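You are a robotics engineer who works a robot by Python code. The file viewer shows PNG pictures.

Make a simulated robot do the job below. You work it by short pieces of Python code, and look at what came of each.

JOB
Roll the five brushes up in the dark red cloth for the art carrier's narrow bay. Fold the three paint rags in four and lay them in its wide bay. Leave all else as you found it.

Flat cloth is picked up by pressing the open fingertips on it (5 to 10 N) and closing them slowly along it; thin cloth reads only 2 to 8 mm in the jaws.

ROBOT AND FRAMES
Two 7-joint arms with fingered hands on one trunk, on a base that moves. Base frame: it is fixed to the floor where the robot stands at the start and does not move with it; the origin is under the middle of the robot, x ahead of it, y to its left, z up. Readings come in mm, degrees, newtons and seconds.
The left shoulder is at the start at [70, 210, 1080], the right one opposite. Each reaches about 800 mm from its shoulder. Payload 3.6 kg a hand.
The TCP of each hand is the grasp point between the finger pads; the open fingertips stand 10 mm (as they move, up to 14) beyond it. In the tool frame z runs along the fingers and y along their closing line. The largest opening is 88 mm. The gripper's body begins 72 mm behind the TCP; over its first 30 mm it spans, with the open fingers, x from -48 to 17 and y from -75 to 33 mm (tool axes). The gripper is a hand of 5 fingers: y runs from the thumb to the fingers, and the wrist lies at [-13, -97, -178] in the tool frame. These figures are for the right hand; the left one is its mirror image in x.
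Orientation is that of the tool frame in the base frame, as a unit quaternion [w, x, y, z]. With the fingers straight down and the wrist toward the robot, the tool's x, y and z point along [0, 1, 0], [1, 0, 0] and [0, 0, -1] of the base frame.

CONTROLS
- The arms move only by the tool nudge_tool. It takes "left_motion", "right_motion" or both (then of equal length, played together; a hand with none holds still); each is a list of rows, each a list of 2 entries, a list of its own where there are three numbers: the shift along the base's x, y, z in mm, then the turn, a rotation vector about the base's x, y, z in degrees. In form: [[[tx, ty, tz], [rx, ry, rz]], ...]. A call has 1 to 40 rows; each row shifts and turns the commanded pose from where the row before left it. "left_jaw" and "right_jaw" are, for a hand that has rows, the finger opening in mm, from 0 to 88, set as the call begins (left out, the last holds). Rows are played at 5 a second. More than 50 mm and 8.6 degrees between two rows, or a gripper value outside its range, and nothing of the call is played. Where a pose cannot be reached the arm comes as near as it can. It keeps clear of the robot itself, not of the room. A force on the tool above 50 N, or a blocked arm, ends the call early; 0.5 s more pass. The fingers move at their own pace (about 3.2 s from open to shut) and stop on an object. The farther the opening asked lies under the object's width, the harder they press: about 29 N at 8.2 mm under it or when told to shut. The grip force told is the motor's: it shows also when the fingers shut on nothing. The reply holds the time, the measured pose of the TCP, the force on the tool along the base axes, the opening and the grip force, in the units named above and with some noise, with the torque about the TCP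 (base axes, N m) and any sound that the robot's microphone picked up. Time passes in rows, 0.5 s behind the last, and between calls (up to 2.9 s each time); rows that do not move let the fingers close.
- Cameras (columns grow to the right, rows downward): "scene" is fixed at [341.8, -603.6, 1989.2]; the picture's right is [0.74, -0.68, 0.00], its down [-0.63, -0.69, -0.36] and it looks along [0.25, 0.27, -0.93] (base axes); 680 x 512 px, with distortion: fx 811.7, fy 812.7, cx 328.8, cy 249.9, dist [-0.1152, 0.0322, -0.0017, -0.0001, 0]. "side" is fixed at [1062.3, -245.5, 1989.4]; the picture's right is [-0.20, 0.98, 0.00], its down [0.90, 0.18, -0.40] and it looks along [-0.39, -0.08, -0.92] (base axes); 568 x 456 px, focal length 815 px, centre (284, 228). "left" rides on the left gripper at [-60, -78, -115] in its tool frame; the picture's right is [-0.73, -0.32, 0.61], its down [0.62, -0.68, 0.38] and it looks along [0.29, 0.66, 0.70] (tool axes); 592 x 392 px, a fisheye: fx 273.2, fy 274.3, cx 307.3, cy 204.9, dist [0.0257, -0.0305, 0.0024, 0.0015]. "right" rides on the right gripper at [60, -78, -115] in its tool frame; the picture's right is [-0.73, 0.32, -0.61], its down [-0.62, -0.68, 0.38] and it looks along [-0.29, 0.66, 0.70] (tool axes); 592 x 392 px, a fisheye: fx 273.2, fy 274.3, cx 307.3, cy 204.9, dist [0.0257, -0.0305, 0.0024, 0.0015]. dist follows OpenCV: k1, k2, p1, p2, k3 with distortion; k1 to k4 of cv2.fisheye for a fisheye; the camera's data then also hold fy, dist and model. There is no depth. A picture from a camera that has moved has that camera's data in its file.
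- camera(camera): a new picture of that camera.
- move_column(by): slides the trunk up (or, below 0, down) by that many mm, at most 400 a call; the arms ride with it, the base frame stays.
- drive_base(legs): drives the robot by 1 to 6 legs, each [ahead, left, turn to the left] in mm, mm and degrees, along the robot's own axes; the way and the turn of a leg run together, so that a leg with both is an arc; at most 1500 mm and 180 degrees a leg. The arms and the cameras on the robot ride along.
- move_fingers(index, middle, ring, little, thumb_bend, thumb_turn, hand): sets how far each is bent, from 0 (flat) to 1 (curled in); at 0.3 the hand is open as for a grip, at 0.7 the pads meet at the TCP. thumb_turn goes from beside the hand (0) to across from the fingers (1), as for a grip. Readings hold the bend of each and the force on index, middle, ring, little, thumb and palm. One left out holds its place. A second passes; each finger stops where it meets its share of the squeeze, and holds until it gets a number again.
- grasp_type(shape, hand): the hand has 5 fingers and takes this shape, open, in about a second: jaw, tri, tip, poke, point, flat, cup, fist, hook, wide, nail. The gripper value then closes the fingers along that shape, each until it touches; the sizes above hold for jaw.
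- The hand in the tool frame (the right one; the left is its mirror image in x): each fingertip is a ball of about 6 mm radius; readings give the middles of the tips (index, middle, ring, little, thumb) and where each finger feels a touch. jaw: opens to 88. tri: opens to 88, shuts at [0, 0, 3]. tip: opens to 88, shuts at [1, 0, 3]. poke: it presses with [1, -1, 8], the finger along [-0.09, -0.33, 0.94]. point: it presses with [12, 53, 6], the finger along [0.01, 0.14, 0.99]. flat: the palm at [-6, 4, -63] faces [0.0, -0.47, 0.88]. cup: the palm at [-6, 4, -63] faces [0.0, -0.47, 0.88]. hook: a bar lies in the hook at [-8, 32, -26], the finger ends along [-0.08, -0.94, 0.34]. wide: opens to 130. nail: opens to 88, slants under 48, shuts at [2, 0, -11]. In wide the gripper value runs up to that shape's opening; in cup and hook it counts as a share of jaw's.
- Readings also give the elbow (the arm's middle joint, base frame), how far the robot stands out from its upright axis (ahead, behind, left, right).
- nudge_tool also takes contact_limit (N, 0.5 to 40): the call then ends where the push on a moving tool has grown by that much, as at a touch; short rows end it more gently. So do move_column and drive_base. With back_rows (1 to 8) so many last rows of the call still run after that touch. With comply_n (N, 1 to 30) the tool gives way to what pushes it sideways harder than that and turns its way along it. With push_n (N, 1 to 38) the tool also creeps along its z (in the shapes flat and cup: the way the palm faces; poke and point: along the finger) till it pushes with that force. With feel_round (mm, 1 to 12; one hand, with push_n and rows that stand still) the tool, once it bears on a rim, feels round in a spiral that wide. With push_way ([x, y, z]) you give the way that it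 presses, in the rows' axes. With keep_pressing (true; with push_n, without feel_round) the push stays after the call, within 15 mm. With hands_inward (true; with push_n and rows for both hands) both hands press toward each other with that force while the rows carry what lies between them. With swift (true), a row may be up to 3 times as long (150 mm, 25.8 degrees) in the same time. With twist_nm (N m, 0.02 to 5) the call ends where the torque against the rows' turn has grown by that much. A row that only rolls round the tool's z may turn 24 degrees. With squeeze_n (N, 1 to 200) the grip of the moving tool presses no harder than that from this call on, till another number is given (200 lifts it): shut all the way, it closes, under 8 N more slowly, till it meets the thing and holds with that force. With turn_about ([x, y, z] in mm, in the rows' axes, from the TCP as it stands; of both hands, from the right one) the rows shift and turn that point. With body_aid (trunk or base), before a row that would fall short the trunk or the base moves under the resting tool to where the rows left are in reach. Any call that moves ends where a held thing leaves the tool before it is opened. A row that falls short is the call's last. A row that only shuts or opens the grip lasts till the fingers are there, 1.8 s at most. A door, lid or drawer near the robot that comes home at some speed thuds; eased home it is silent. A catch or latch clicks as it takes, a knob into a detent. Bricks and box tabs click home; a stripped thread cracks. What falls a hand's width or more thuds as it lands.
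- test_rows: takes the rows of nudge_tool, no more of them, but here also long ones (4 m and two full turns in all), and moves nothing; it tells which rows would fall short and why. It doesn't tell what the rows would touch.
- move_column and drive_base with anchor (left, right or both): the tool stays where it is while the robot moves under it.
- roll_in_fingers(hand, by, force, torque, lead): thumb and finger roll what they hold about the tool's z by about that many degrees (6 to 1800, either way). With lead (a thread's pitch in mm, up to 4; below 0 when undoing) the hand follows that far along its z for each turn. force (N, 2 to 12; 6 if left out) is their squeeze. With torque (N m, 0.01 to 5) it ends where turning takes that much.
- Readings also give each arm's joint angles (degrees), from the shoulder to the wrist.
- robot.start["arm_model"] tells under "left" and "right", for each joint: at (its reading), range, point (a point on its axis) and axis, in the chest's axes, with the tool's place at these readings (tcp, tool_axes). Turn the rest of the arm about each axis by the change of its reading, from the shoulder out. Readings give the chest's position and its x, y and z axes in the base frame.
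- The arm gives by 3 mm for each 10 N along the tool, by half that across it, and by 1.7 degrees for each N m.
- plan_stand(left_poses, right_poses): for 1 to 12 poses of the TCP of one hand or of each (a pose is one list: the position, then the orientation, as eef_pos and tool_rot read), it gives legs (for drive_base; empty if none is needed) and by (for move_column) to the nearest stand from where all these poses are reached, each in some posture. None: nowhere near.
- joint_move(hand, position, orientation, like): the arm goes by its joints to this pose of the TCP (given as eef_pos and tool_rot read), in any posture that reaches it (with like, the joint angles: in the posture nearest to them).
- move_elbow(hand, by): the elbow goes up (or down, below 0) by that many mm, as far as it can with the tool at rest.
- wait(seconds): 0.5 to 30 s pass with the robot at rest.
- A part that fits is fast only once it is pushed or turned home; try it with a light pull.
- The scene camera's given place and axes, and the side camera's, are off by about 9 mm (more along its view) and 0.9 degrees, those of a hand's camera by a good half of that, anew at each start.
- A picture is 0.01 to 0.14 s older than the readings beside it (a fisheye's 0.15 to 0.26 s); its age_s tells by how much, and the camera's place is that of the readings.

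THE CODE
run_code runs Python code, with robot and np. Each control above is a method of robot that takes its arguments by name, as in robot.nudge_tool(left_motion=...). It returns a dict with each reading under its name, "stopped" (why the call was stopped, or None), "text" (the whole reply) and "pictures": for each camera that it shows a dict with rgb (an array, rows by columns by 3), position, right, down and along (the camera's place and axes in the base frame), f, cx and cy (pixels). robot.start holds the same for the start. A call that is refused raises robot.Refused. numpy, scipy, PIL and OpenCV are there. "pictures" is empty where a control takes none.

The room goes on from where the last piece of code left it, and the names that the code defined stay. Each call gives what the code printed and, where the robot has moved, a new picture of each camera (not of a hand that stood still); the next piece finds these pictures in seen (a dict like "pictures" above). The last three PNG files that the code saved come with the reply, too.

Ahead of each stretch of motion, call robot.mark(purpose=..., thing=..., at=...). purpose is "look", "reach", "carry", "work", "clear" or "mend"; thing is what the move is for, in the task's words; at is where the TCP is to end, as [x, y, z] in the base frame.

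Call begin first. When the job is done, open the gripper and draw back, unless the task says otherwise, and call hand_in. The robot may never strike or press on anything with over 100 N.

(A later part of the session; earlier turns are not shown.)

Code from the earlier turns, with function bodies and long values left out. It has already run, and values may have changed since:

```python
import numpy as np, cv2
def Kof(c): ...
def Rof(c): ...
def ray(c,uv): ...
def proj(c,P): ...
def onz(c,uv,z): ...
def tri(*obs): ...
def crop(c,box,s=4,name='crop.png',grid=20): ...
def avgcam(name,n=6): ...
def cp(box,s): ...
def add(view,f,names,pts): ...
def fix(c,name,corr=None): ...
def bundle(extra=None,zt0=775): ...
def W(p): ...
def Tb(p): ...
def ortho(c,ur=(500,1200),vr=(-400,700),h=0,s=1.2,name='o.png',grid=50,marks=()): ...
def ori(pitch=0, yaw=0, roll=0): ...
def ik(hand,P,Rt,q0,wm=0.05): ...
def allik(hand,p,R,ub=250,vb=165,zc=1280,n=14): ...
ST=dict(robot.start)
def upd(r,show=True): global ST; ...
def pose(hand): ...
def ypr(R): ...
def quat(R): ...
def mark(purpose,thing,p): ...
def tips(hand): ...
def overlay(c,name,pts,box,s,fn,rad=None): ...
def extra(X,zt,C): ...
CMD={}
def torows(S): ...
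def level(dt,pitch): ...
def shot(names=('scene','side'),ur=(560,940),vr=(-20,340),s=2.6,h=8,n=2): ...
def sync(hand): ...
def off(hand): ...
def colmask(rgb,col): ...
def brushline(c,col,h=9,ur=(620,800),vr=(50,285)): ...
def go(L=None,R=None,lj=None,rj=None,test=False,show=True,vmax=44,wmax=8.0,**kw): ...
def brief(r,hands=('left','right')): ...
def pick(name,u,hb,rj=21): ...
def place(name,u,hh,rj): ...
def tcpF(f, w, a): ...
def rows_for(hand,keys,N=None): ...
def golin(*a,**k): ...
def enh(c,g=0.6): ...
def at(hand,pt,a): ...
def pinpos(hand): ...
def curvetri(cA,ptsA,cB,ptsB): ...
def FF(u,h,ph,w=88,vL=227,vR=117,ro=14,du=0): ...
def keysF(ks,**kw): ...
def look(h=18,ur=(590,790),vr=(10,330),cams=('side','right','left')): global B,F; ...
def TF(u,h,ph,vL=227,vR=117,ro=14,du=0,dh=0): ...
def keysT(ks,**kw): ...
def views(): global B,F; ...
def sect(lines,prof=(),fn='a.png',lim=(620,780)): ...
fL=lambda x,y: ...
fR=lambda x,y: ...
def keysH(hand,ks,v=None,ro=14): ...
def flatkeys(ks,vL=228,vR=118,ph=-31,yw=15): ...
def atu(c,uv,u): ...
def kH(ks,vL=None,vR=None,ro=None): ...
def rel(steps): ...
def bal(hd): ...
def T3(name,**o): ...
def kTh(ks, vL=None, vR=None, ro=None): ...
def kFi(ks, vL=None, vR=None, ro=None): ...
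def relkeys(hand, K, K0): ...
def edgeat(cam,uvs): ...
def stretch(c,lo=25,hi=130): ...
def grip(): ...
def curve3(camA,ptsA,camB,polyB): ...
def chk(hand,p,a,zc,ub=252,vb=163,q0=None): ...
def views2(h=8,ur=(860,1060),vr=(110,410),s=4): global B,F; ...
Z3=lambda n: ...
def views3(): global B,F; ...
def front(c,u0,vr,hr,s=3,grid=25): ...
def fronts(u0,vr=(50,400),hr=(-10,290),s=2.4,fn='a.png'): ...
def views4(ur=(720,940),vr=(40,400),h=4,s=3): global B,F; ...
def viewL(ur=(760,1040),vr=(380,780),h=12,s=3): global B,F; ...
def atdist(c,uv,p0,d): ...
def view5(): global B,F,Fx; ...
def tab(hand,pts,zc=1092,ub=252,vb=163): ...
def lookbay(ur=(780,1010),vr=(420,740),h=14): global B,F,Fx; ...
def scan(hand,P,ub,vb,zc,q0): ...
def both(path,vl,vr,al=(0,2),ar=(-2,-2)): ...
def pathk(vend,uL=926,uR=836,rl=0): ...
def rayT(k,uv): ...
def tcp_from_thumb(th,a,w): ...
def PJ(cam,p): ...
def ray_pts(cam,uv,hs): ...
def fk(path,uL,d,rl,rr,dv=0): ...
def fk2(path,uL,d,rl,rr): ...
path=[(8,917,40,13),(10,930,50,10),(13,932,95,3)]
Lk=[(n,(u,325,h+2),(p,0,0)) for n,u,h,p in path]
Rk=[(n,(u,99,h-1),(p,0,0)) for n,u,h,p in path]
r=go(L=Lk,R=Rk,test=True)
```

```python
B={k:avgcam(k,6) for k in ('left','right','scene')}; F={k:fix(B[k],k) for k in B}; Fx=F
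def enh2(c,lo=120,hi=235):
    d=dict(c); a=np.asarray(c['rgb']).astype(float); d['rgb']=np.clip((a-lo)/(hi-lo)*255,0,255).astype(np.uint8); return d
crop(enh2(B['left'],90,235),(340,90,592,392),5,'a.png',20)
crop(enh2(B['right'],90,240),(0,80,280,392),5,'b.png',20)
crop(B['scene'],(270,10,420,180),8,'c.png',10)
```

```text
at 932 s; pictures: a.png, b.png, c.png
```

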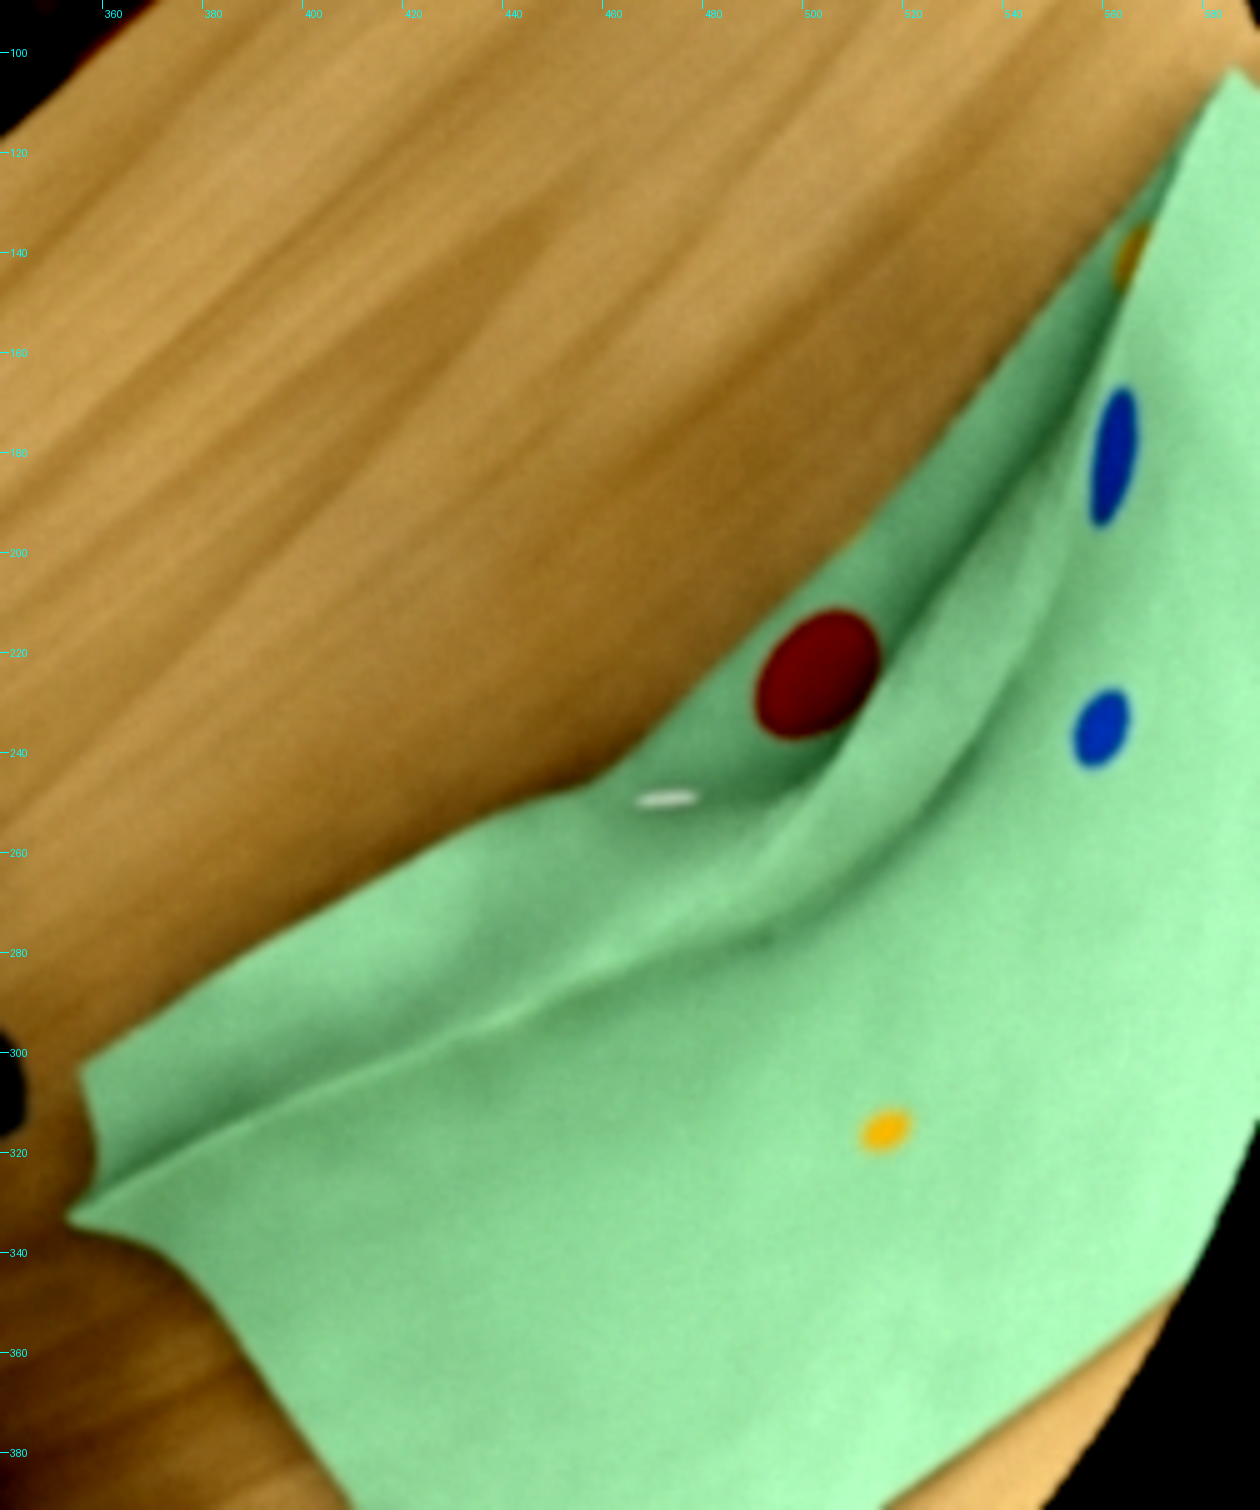

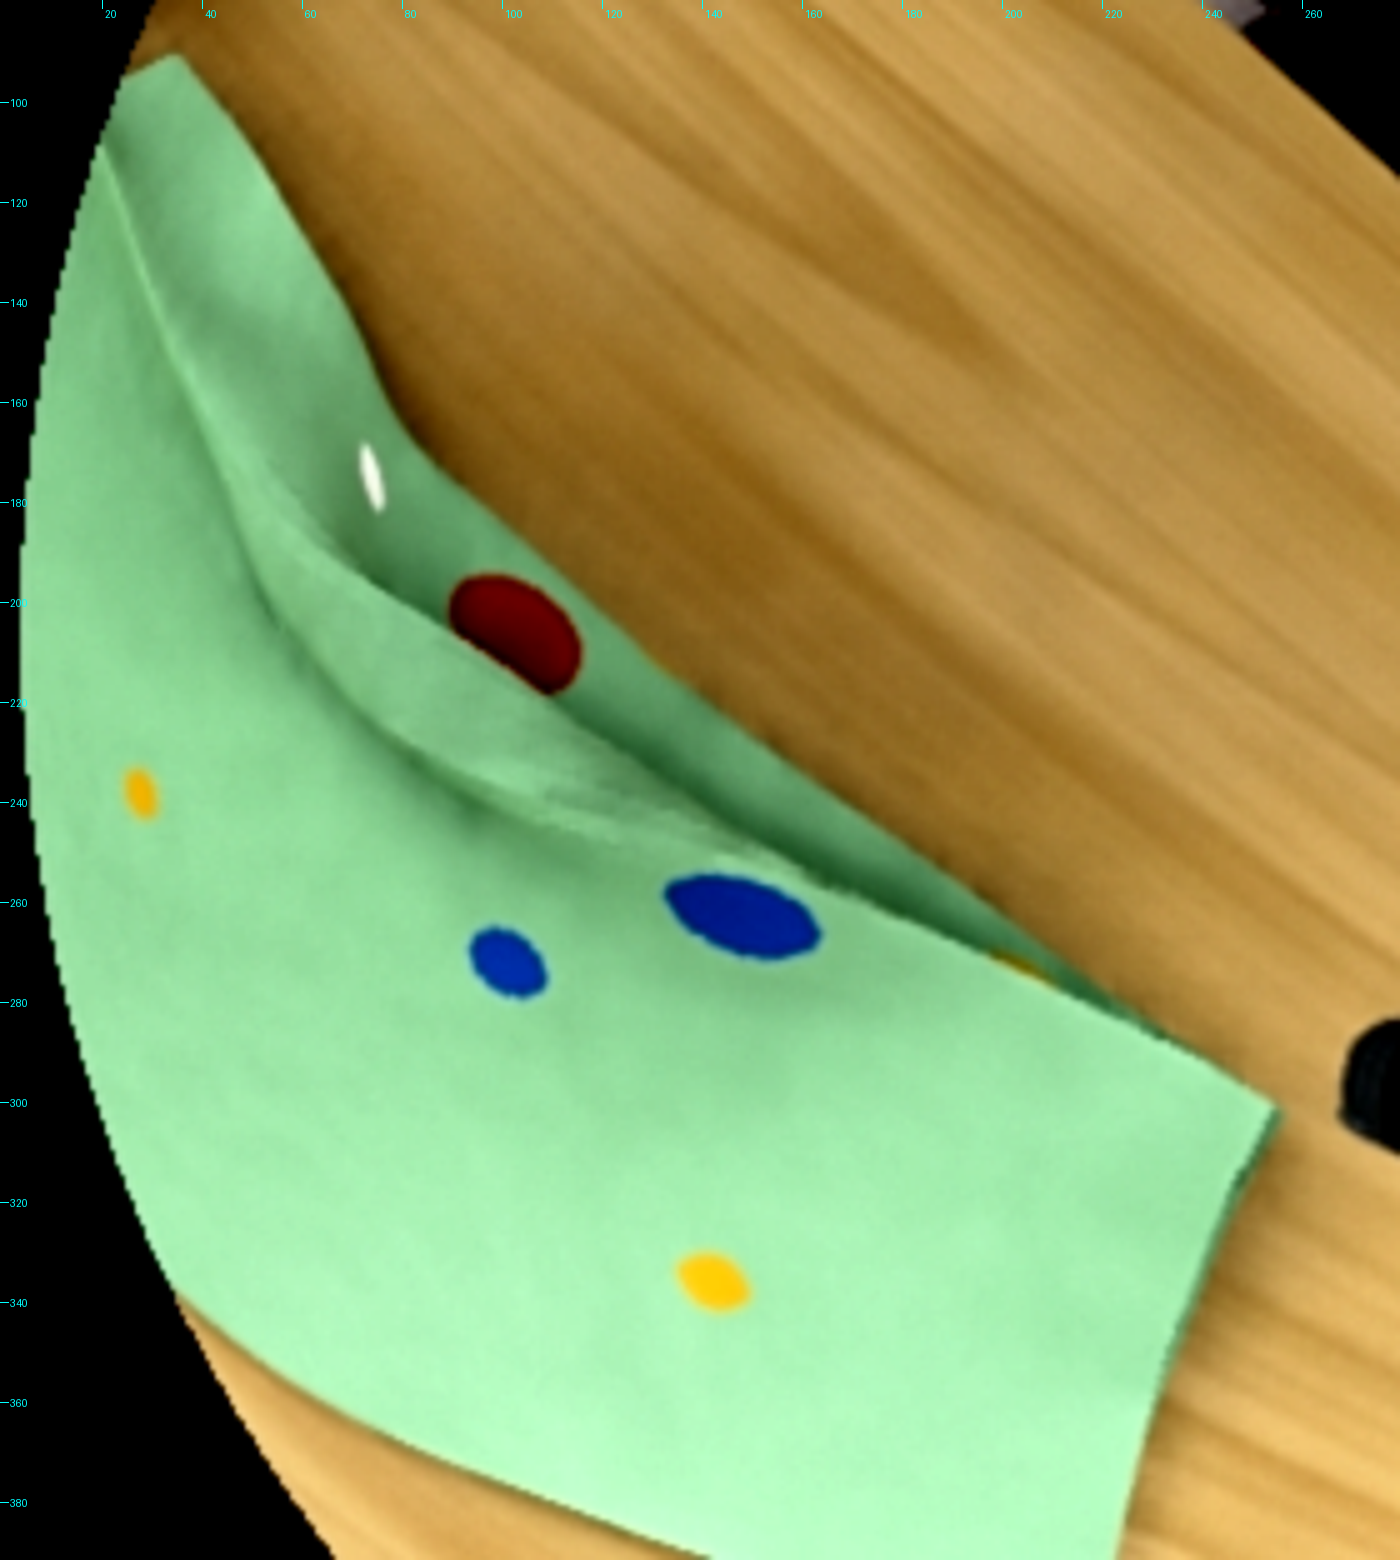

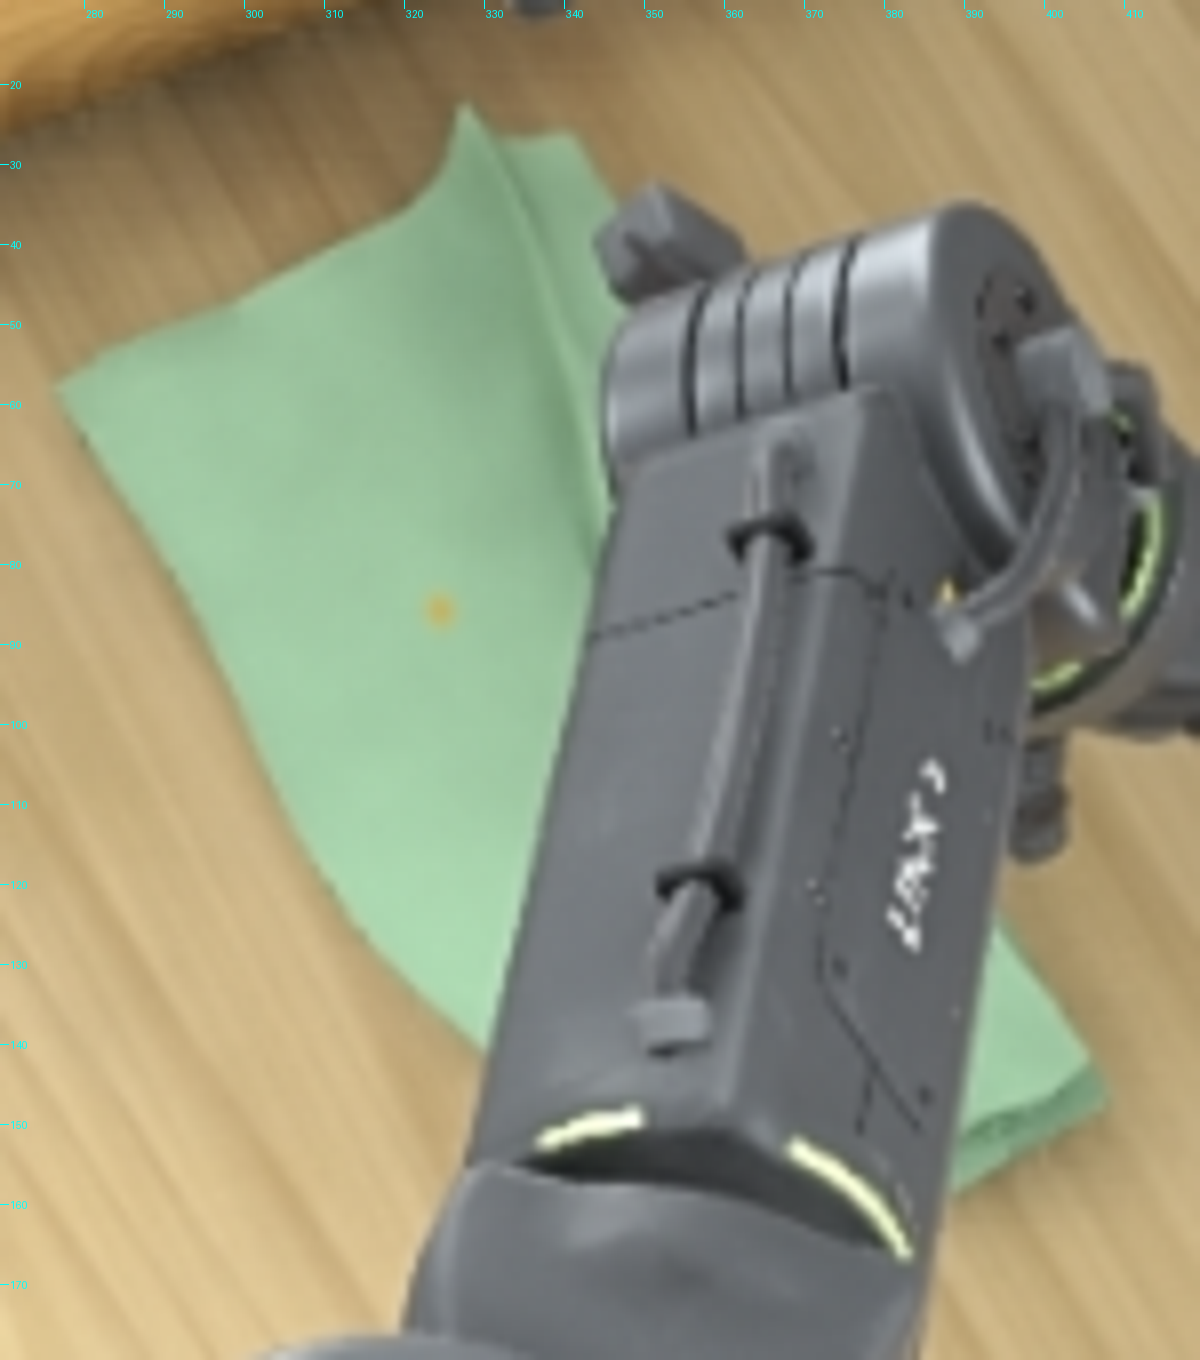

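```python
T3('ridge1 left end',left=(353,333),scene=(327.7,22.3))
T3('ridge2 left end',left=(355.5,303.5),right=(35,90.5),scene=(340.5,26))
T3('ridge1 right end',left=(586,103),right=(255,301),scene=(405.5,141.5))
print('ridge2 right end', ray_pts('scene',(408,147),[2,5,8]))
T3('big blue',left=(562.3,181),right=(148,263))
T3('small blue',left=(560,235),right=(101,272))
T3('red',left=(503,224.5),right=(102.5,207))
T3('white',left=(473,249.3),right=(74,175))
T3('yellow',left=(516.8,315.5),right=(27.7,238),scene=(324.4,85.8))
T3('yellow2',left=(566,141),right=(204,275))
print('yellow3',ray_pts('right',(142,336),[3,6]))
for nm,uv in (('nl corner',(276,58)),('nl low corner',(281.5,54))): print(nm,ray_pts('scene',uv,[2,4]))
# ridge 1 crest traced in both views
for uv in [(380,317),(410,304),(440,293),(470,278)]: print('L',uv,ray_pts('left',uv,[10,15,20,25]).tolist())
for uv in [(22,115),(30,140),(40,162),(50,185)]: print('R',uv,ray_pts('right',uv,[10,15,20,25]).tolist())
for uv in [(510,236),(530,207),(550,178),(565,148),(575,122)]: print('L lip',uv,ray_pts('left',uv,[10,15,20,25]).tolist())
for uv in [(85,204),(120,228),(155,252),(190,267),(225,285)]: print('R lip',uv,ray_pts('right',uv,[10,15,20,25]).tolist())
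```

```text
ridge1 left end [899.6 354.3  24.4] [0.2, 0.2]
ridge2 left end [921.3 345.   14.5] [0.5, 0.8, 1.3]
ridge1 right end [913.2  80.6  20.2] [0.7, 0.2, 0.7]
ridge2 right end [[918.  78.   2.]
 [917.  77.   5.]
 [916.  75.   8.]]
big blue [888.9 162.   24.1] [0.2, 0.2]
small blue [864.  186.3   9. ] [0.2, 0.2]
red [901.2 215.9   7.8] [0.2, 0.2]
white [900.1 246.8  19.1] [0.0, 0.0]
yellow [841.9 247.2   6.2] [0.2, 0.9, 0.7]
yellow2 [910.2 122.9   9.6] [0.1, 0.1]
yellow3 [[845. 137.   3.]
 [845. 138.   6.]]
nl corner [[791. 339.   2.]
 [790. 338.   4.]]
nl low corner [[803. 343.   2.]
 [803. 341.   4.]]
L (380, 317) [[902.0, 334.0, 10.0], [901.0, 332.0, 15.0], [900.0, 331.0, 20.0], [899.0, 329.0, 25.0]]
L (410, 304) [[898.0, 308.0, 10.0], [897.0, 307.0, 15.0], [896.0, 306.0, 20.0], [895.0, 305.0, 25.0]]
L (440, 293) [[891.0, 285.0, 10.0], [890.0, 284.0, 15.0], [890.0, 284.0, 20.0], [889.0, 283.0, 25.0]]
L (470, 278) [[886.0, 260.0, 10.0], [886.0, 260.0, 15.0], [885.0, 260.0, 20.0], [884.0, 260.0, 25.0]]
R (22, 115) [[900.0, 336.0, 10.0], [899.0, 331.0, 15.0], [898.0, 327.0, 20.0], [897.0, 323.0, 25.0]]
R (30, 140) [[893.0, 307.0, 10.0], [892.0, 303.0, 15.0], [891.0, 299.0, 20.0], [890.0, 296.0, 25.0]]
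R (40, 162) [[888.0, 282.0, 10.0], [887.0, 279.0, 15.0], [887.0, 276.0, 20.0], [886.0, 273.0, 25.0]]
R (50, 185) [[883.0, 261.0, 10.0], [882.0, 258.0, 15.0], [881.0, 255.0, 20.0], [881.0, 253.0, 25.0]]
L lip (510, 236) [[891.0, 218.0, 10.0], [890.0, 219.0, 15.0], [889.0, 220.0, 20.0], [889.0, 221.0, 25.0]]
L lip (530, 207) [[896.0, 191.0, 10.0], [895.0, 193.0, 15.0], [894.0, 194.0, 20.0], [894.0, 196.0, 25.0]]
L lip (550, 178) [[900.0, 161.0, 10.0], [899.0, 163.0, 15.0], [898.0, 166.0, 20.0], [897.0, 168.0, 25.0]]
L lip (565, 148) [[907.0, 129.0, 10.0], [906.0, 133.0, 15.0], [905.0, 136.0, 20.0], [904.0, 139.0, 25.0]]
L lip (575, 122) [[914.0, 100.0, 10.0], [913.0, 104.0, 15.0], [912.0, 108.0, 20.0], [910.0, 112.0, 25.0]]
R lip (85, 204) [[893.0, 227.0, 10.0], [892.0, 226.0, 15.0], [891.0, 224.0, 20.0], [890.0, 222.0, 25.0]]
R lip (120, 228) [[898.0, 194.0, 10.0], [897.0, 194.0, 15.0], [896.0, 193.0, 20.0], [895.0, 192.0, 25.0]]
R lip (155, 252) [[901.0, 163.0, 10.0], [900.0, 163.0, 15.0], [899.0, 163.0, 20.0], [898.0, 163.0, 25.0]]
R lip (190, 267) [[909.0, 135.0, 10.0], [907.0, 136.0, 15.0], [906.0, 136.0, 20.0], [905.0, 137.0, 25.0]]
R lip (225, 285) [[913.0, 105.0, 10.0], [912.0, 106.0, 15.0], [910.0, 107.0, 20.0], [909.0, 109.0, 25.0]]
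at 932 s; pictures: none, as the robot has not moved
```

```python
print(np.array(ST['left_fingertips']),np.array(ST['right_fingertips']))
```

```text
[[ -5.3  28.7   1.9]
 [  9.3  27.8   4.4]
 [ 23.5  27.5  -0.5]
 [ 36.5  30.  -10.1]
 [  0.3 -28.9   2.8]] [[  5.4  28.    3.5]
 [ -8.9  27.6   2.7]
 [-22.9  28.5   0.1]
 [-35.9  30.2  -9.5]
 [  0.  -28.8   2.1]]
at 932 s; pictures: none, as the robot has not moved
```

```python
thL=np.array([856,292,15.]); thR=np.array([845,122,15.])
aL=(-1,-8,0); aR=(-5.5,9.5,0)
pL=tcp_from_thumb(thL,aL,38); pR=tcp_from_thumb(thR,aR,69); print(pL,pR)
Lk=[(4,pL+[4,6,38],(0,-7,0)),(7,pL+[0,0,2],aL)]; Rk=[(4,pR+[6,-6,36],(-4,8,0)),(7,pR,aR)]
r=go(L=Lk,R=Rk,test=True)
if 'every row' in r['text']:
    mark('mend','green paint rag',pL)
    go(L=Lk,R=Rk,lj=38,rj=69)
    print(tips('left').round(0),tips('right').round(0))
    views4((760,980),(40,400),8,3)
```

```text
[881.7 288.4  20. ] [885.3 128.7  23.5]
7 every row is in reach
left fingertips at the last pose, as now bent (base frame): [[950.0, -4.0, 816.0], [956.0, 9.0, 815.0], [962.0, 21.0, 819.0], [969.0, 32.0, 829.0], [901.0, 25.0, 815.0]]
right fingertips at the last pose, as now bent (base frame): [[912.0, -140.0, 820.0], [910.0, -153.0, 820.0], [908.0, -167.0, 823.0], [907.0, -180.0, 833.0], [855.0, -137.0, 815.0]]
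t 933.4 stopped None
 L p [881.5 287.5  22.2] pyr [-1.  -8.2 -0.2] F [1.2 0.2 0.4] w 38.2 g 0.1 ff [0.1, 0.0, 0.0, 0.0, 0.0, 0.0] q [75, 32, -104, 90, 36, -51, 75] touch None
 R p [885.  128.3  23.9] pyr [-5.6  9.4  0.1] F [ 1.  -0.8  0.3] w 68.2 g 0.0 ff [0.1, 0.0, 0.0, 0.0, 0.1, 0.1] q [73, 28, -102, 90, 28, -53, 80] touch None
[[905. 279.  20.]
 [908. 294.  20.]
 [909. 307.  23.]
 [912. 320.  32.]
 [856. 291.  20.]] [[924. 140.  24.]
 [927. 126.  24.]
 [929. 111.  28.]
 [929.  99.  40.]
 [845. 121.  17.]]
at 933 s; pictures: scene, right, left, side, c.png, b.png, a.png
```

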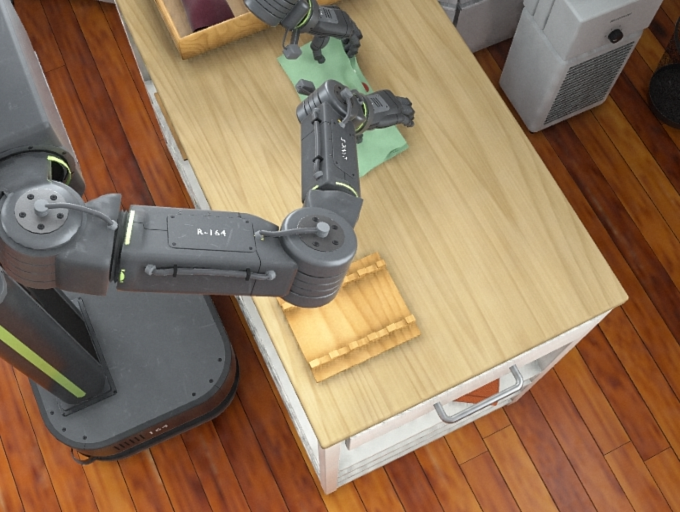

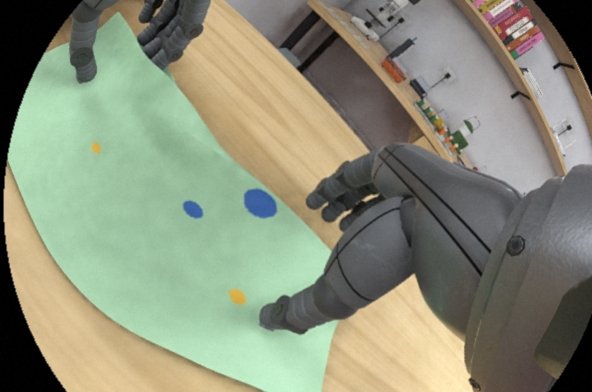

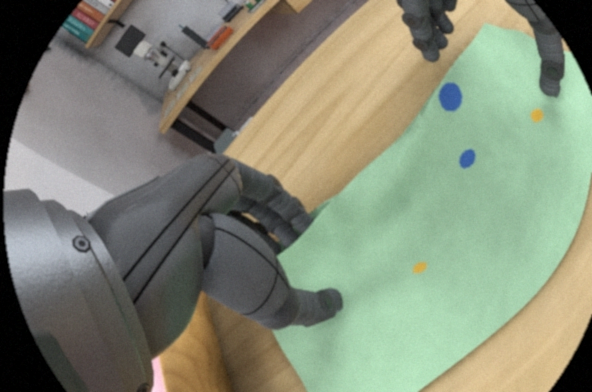

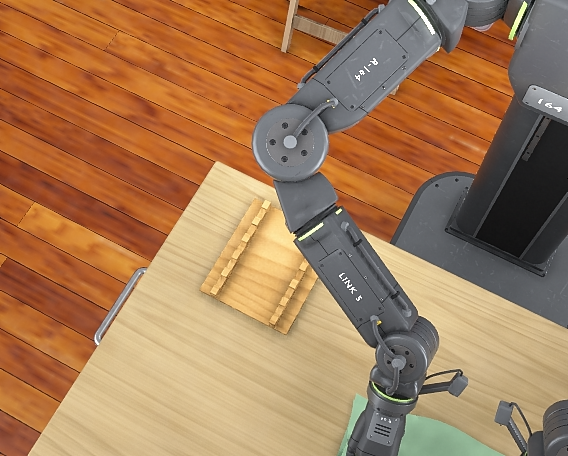

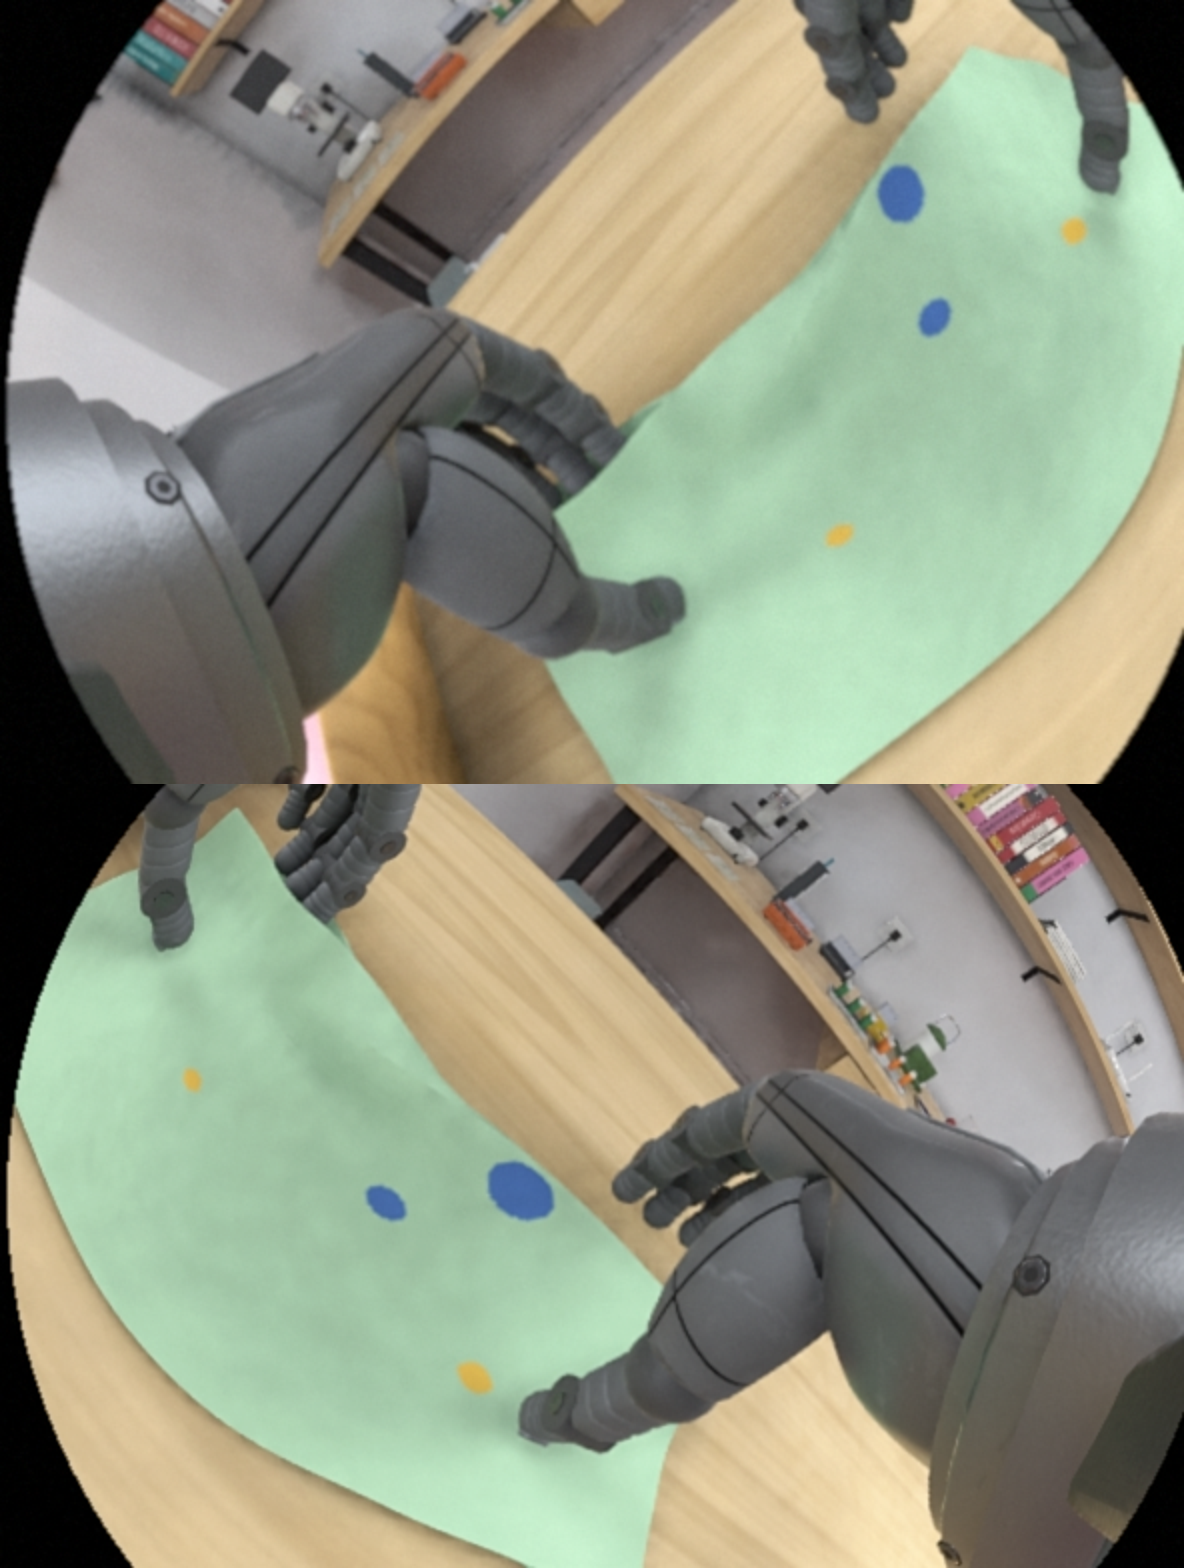

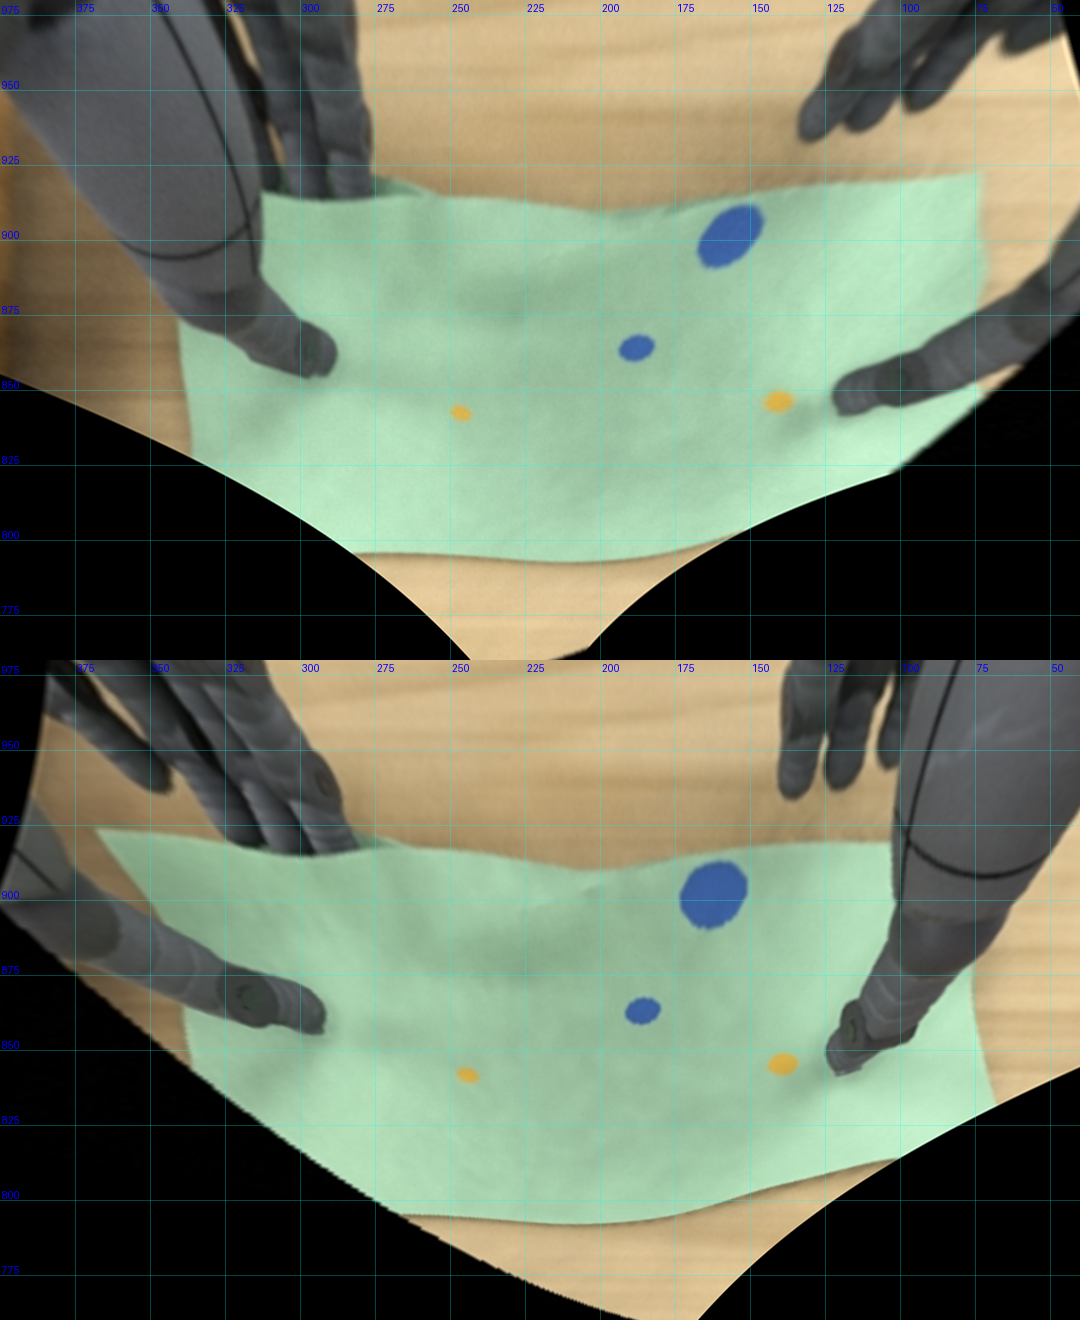

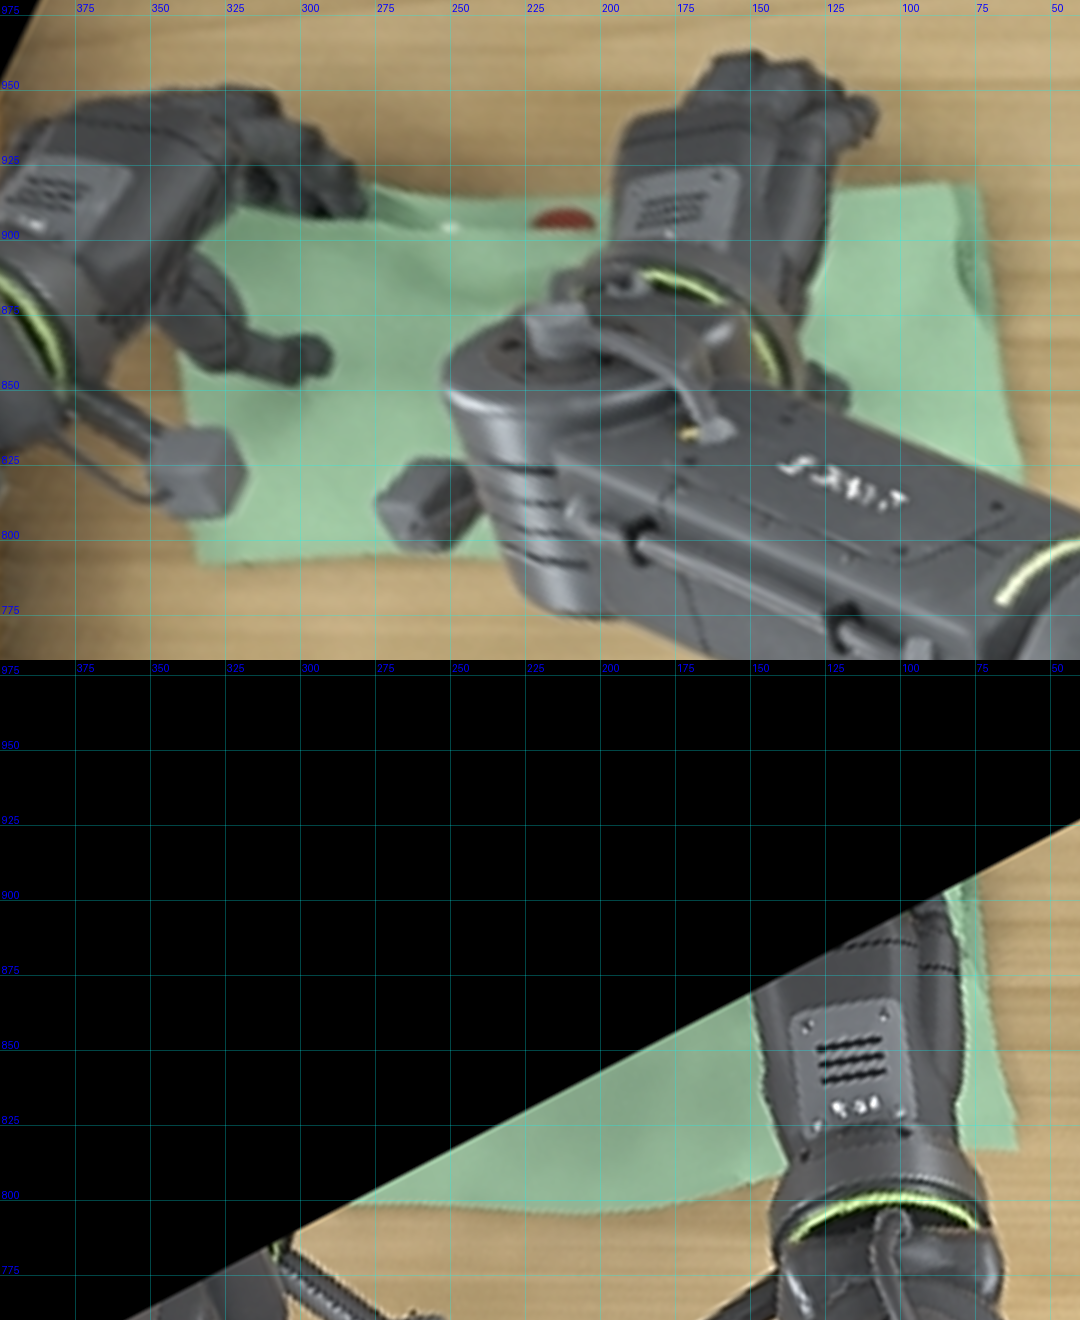

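```python
mark('mend','green paint rag',(869,126,18))
r=robot.nudge_tool(left_motion=Z3(4),right_motion=Z3(4),left_jaw=38,right_jaw=69,push_n=4,push_way=[0,0,-1]); upd(r); sync('left'); sync('right')
print(tips('left').round(0),tips('right').round(0))
d=np.array([np.cos(np.radians(9.5)),np.sin(np.radians(9.5)),0])*(-16.5/6)
r=robot.nudge_tool(right_motion=rel([tuple(d)]*6)+Z3(1),right_jaw=36,push_n=4,push_way=[0,0,-1]); upd(r); sync('right')
print(tips('right').round(0))
views4((760,980),(40,400),8,3)
```

```text
t 934.5 stopped None
 L p [881.5 287.5  18.9] pyr [-1.  -8.2 -0.2] F [0.4 0.2 1.4] w 38.2 g 0.0 ff [0.0, 0.1, 0.0, 0.0, 0.0, 0.0] q [74, 32, -104, 90, 36, -51, 75] touch None
 R p [885.  128.4  19. ] pyr [-5.6  9.3  0.1] F [ 0.7 -1.   0.3] w 68.2 g 0.2 ff [0.0, 0.0, 0.0, 0.0, 0.0, 0.0] q [72, 28, -102, 89, 28, -53, 80] touch None
[[905. 279.  16.]
 [908. 294.  16.]
 [909. 307.  19.]
 [912. 320.  29.]
 [856. 291.  17.]] [[924. 140.  19.]
 [927. 126.  19.]
 [929. 111.  23.]
 [928.  99.  35.]
 [845. 121.  12.]]
t 936.1 stopped stopped in row 5 (right hand): the held thing left the tool; the commanded pose is now the measured one
 L p [881.3 287.7  18.8] pyr [-1.  -8.2 -0.2] F [ 0.6 -0.   1.3] w 38.2 g 0.0 ff [0.1, 0.0, 0.0, 0.0, 0.0, 0.1] q [74, 32, -104, 90, 36, -51, 75] touch None
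 R p [875.8 126.4  17.8] pyr [-5.5  9.3  0.1] F [ 0.4 -0.7  2.7] w 37.9 g 0.1 ff [0.0, 0.0, 0.1, 0.0, 0.0, 0.0] q [72, 29, -102, 91, 27, -54, 81] touch None
[[900. 134.  18.]
 [902. 121.  17.]
 [903. 109.  21.]
 [906.  95.  30.]
 [849. 122.  14.]]
at 936 s; pictures: scene, right, left, side, c.png, b.png, a.png
```

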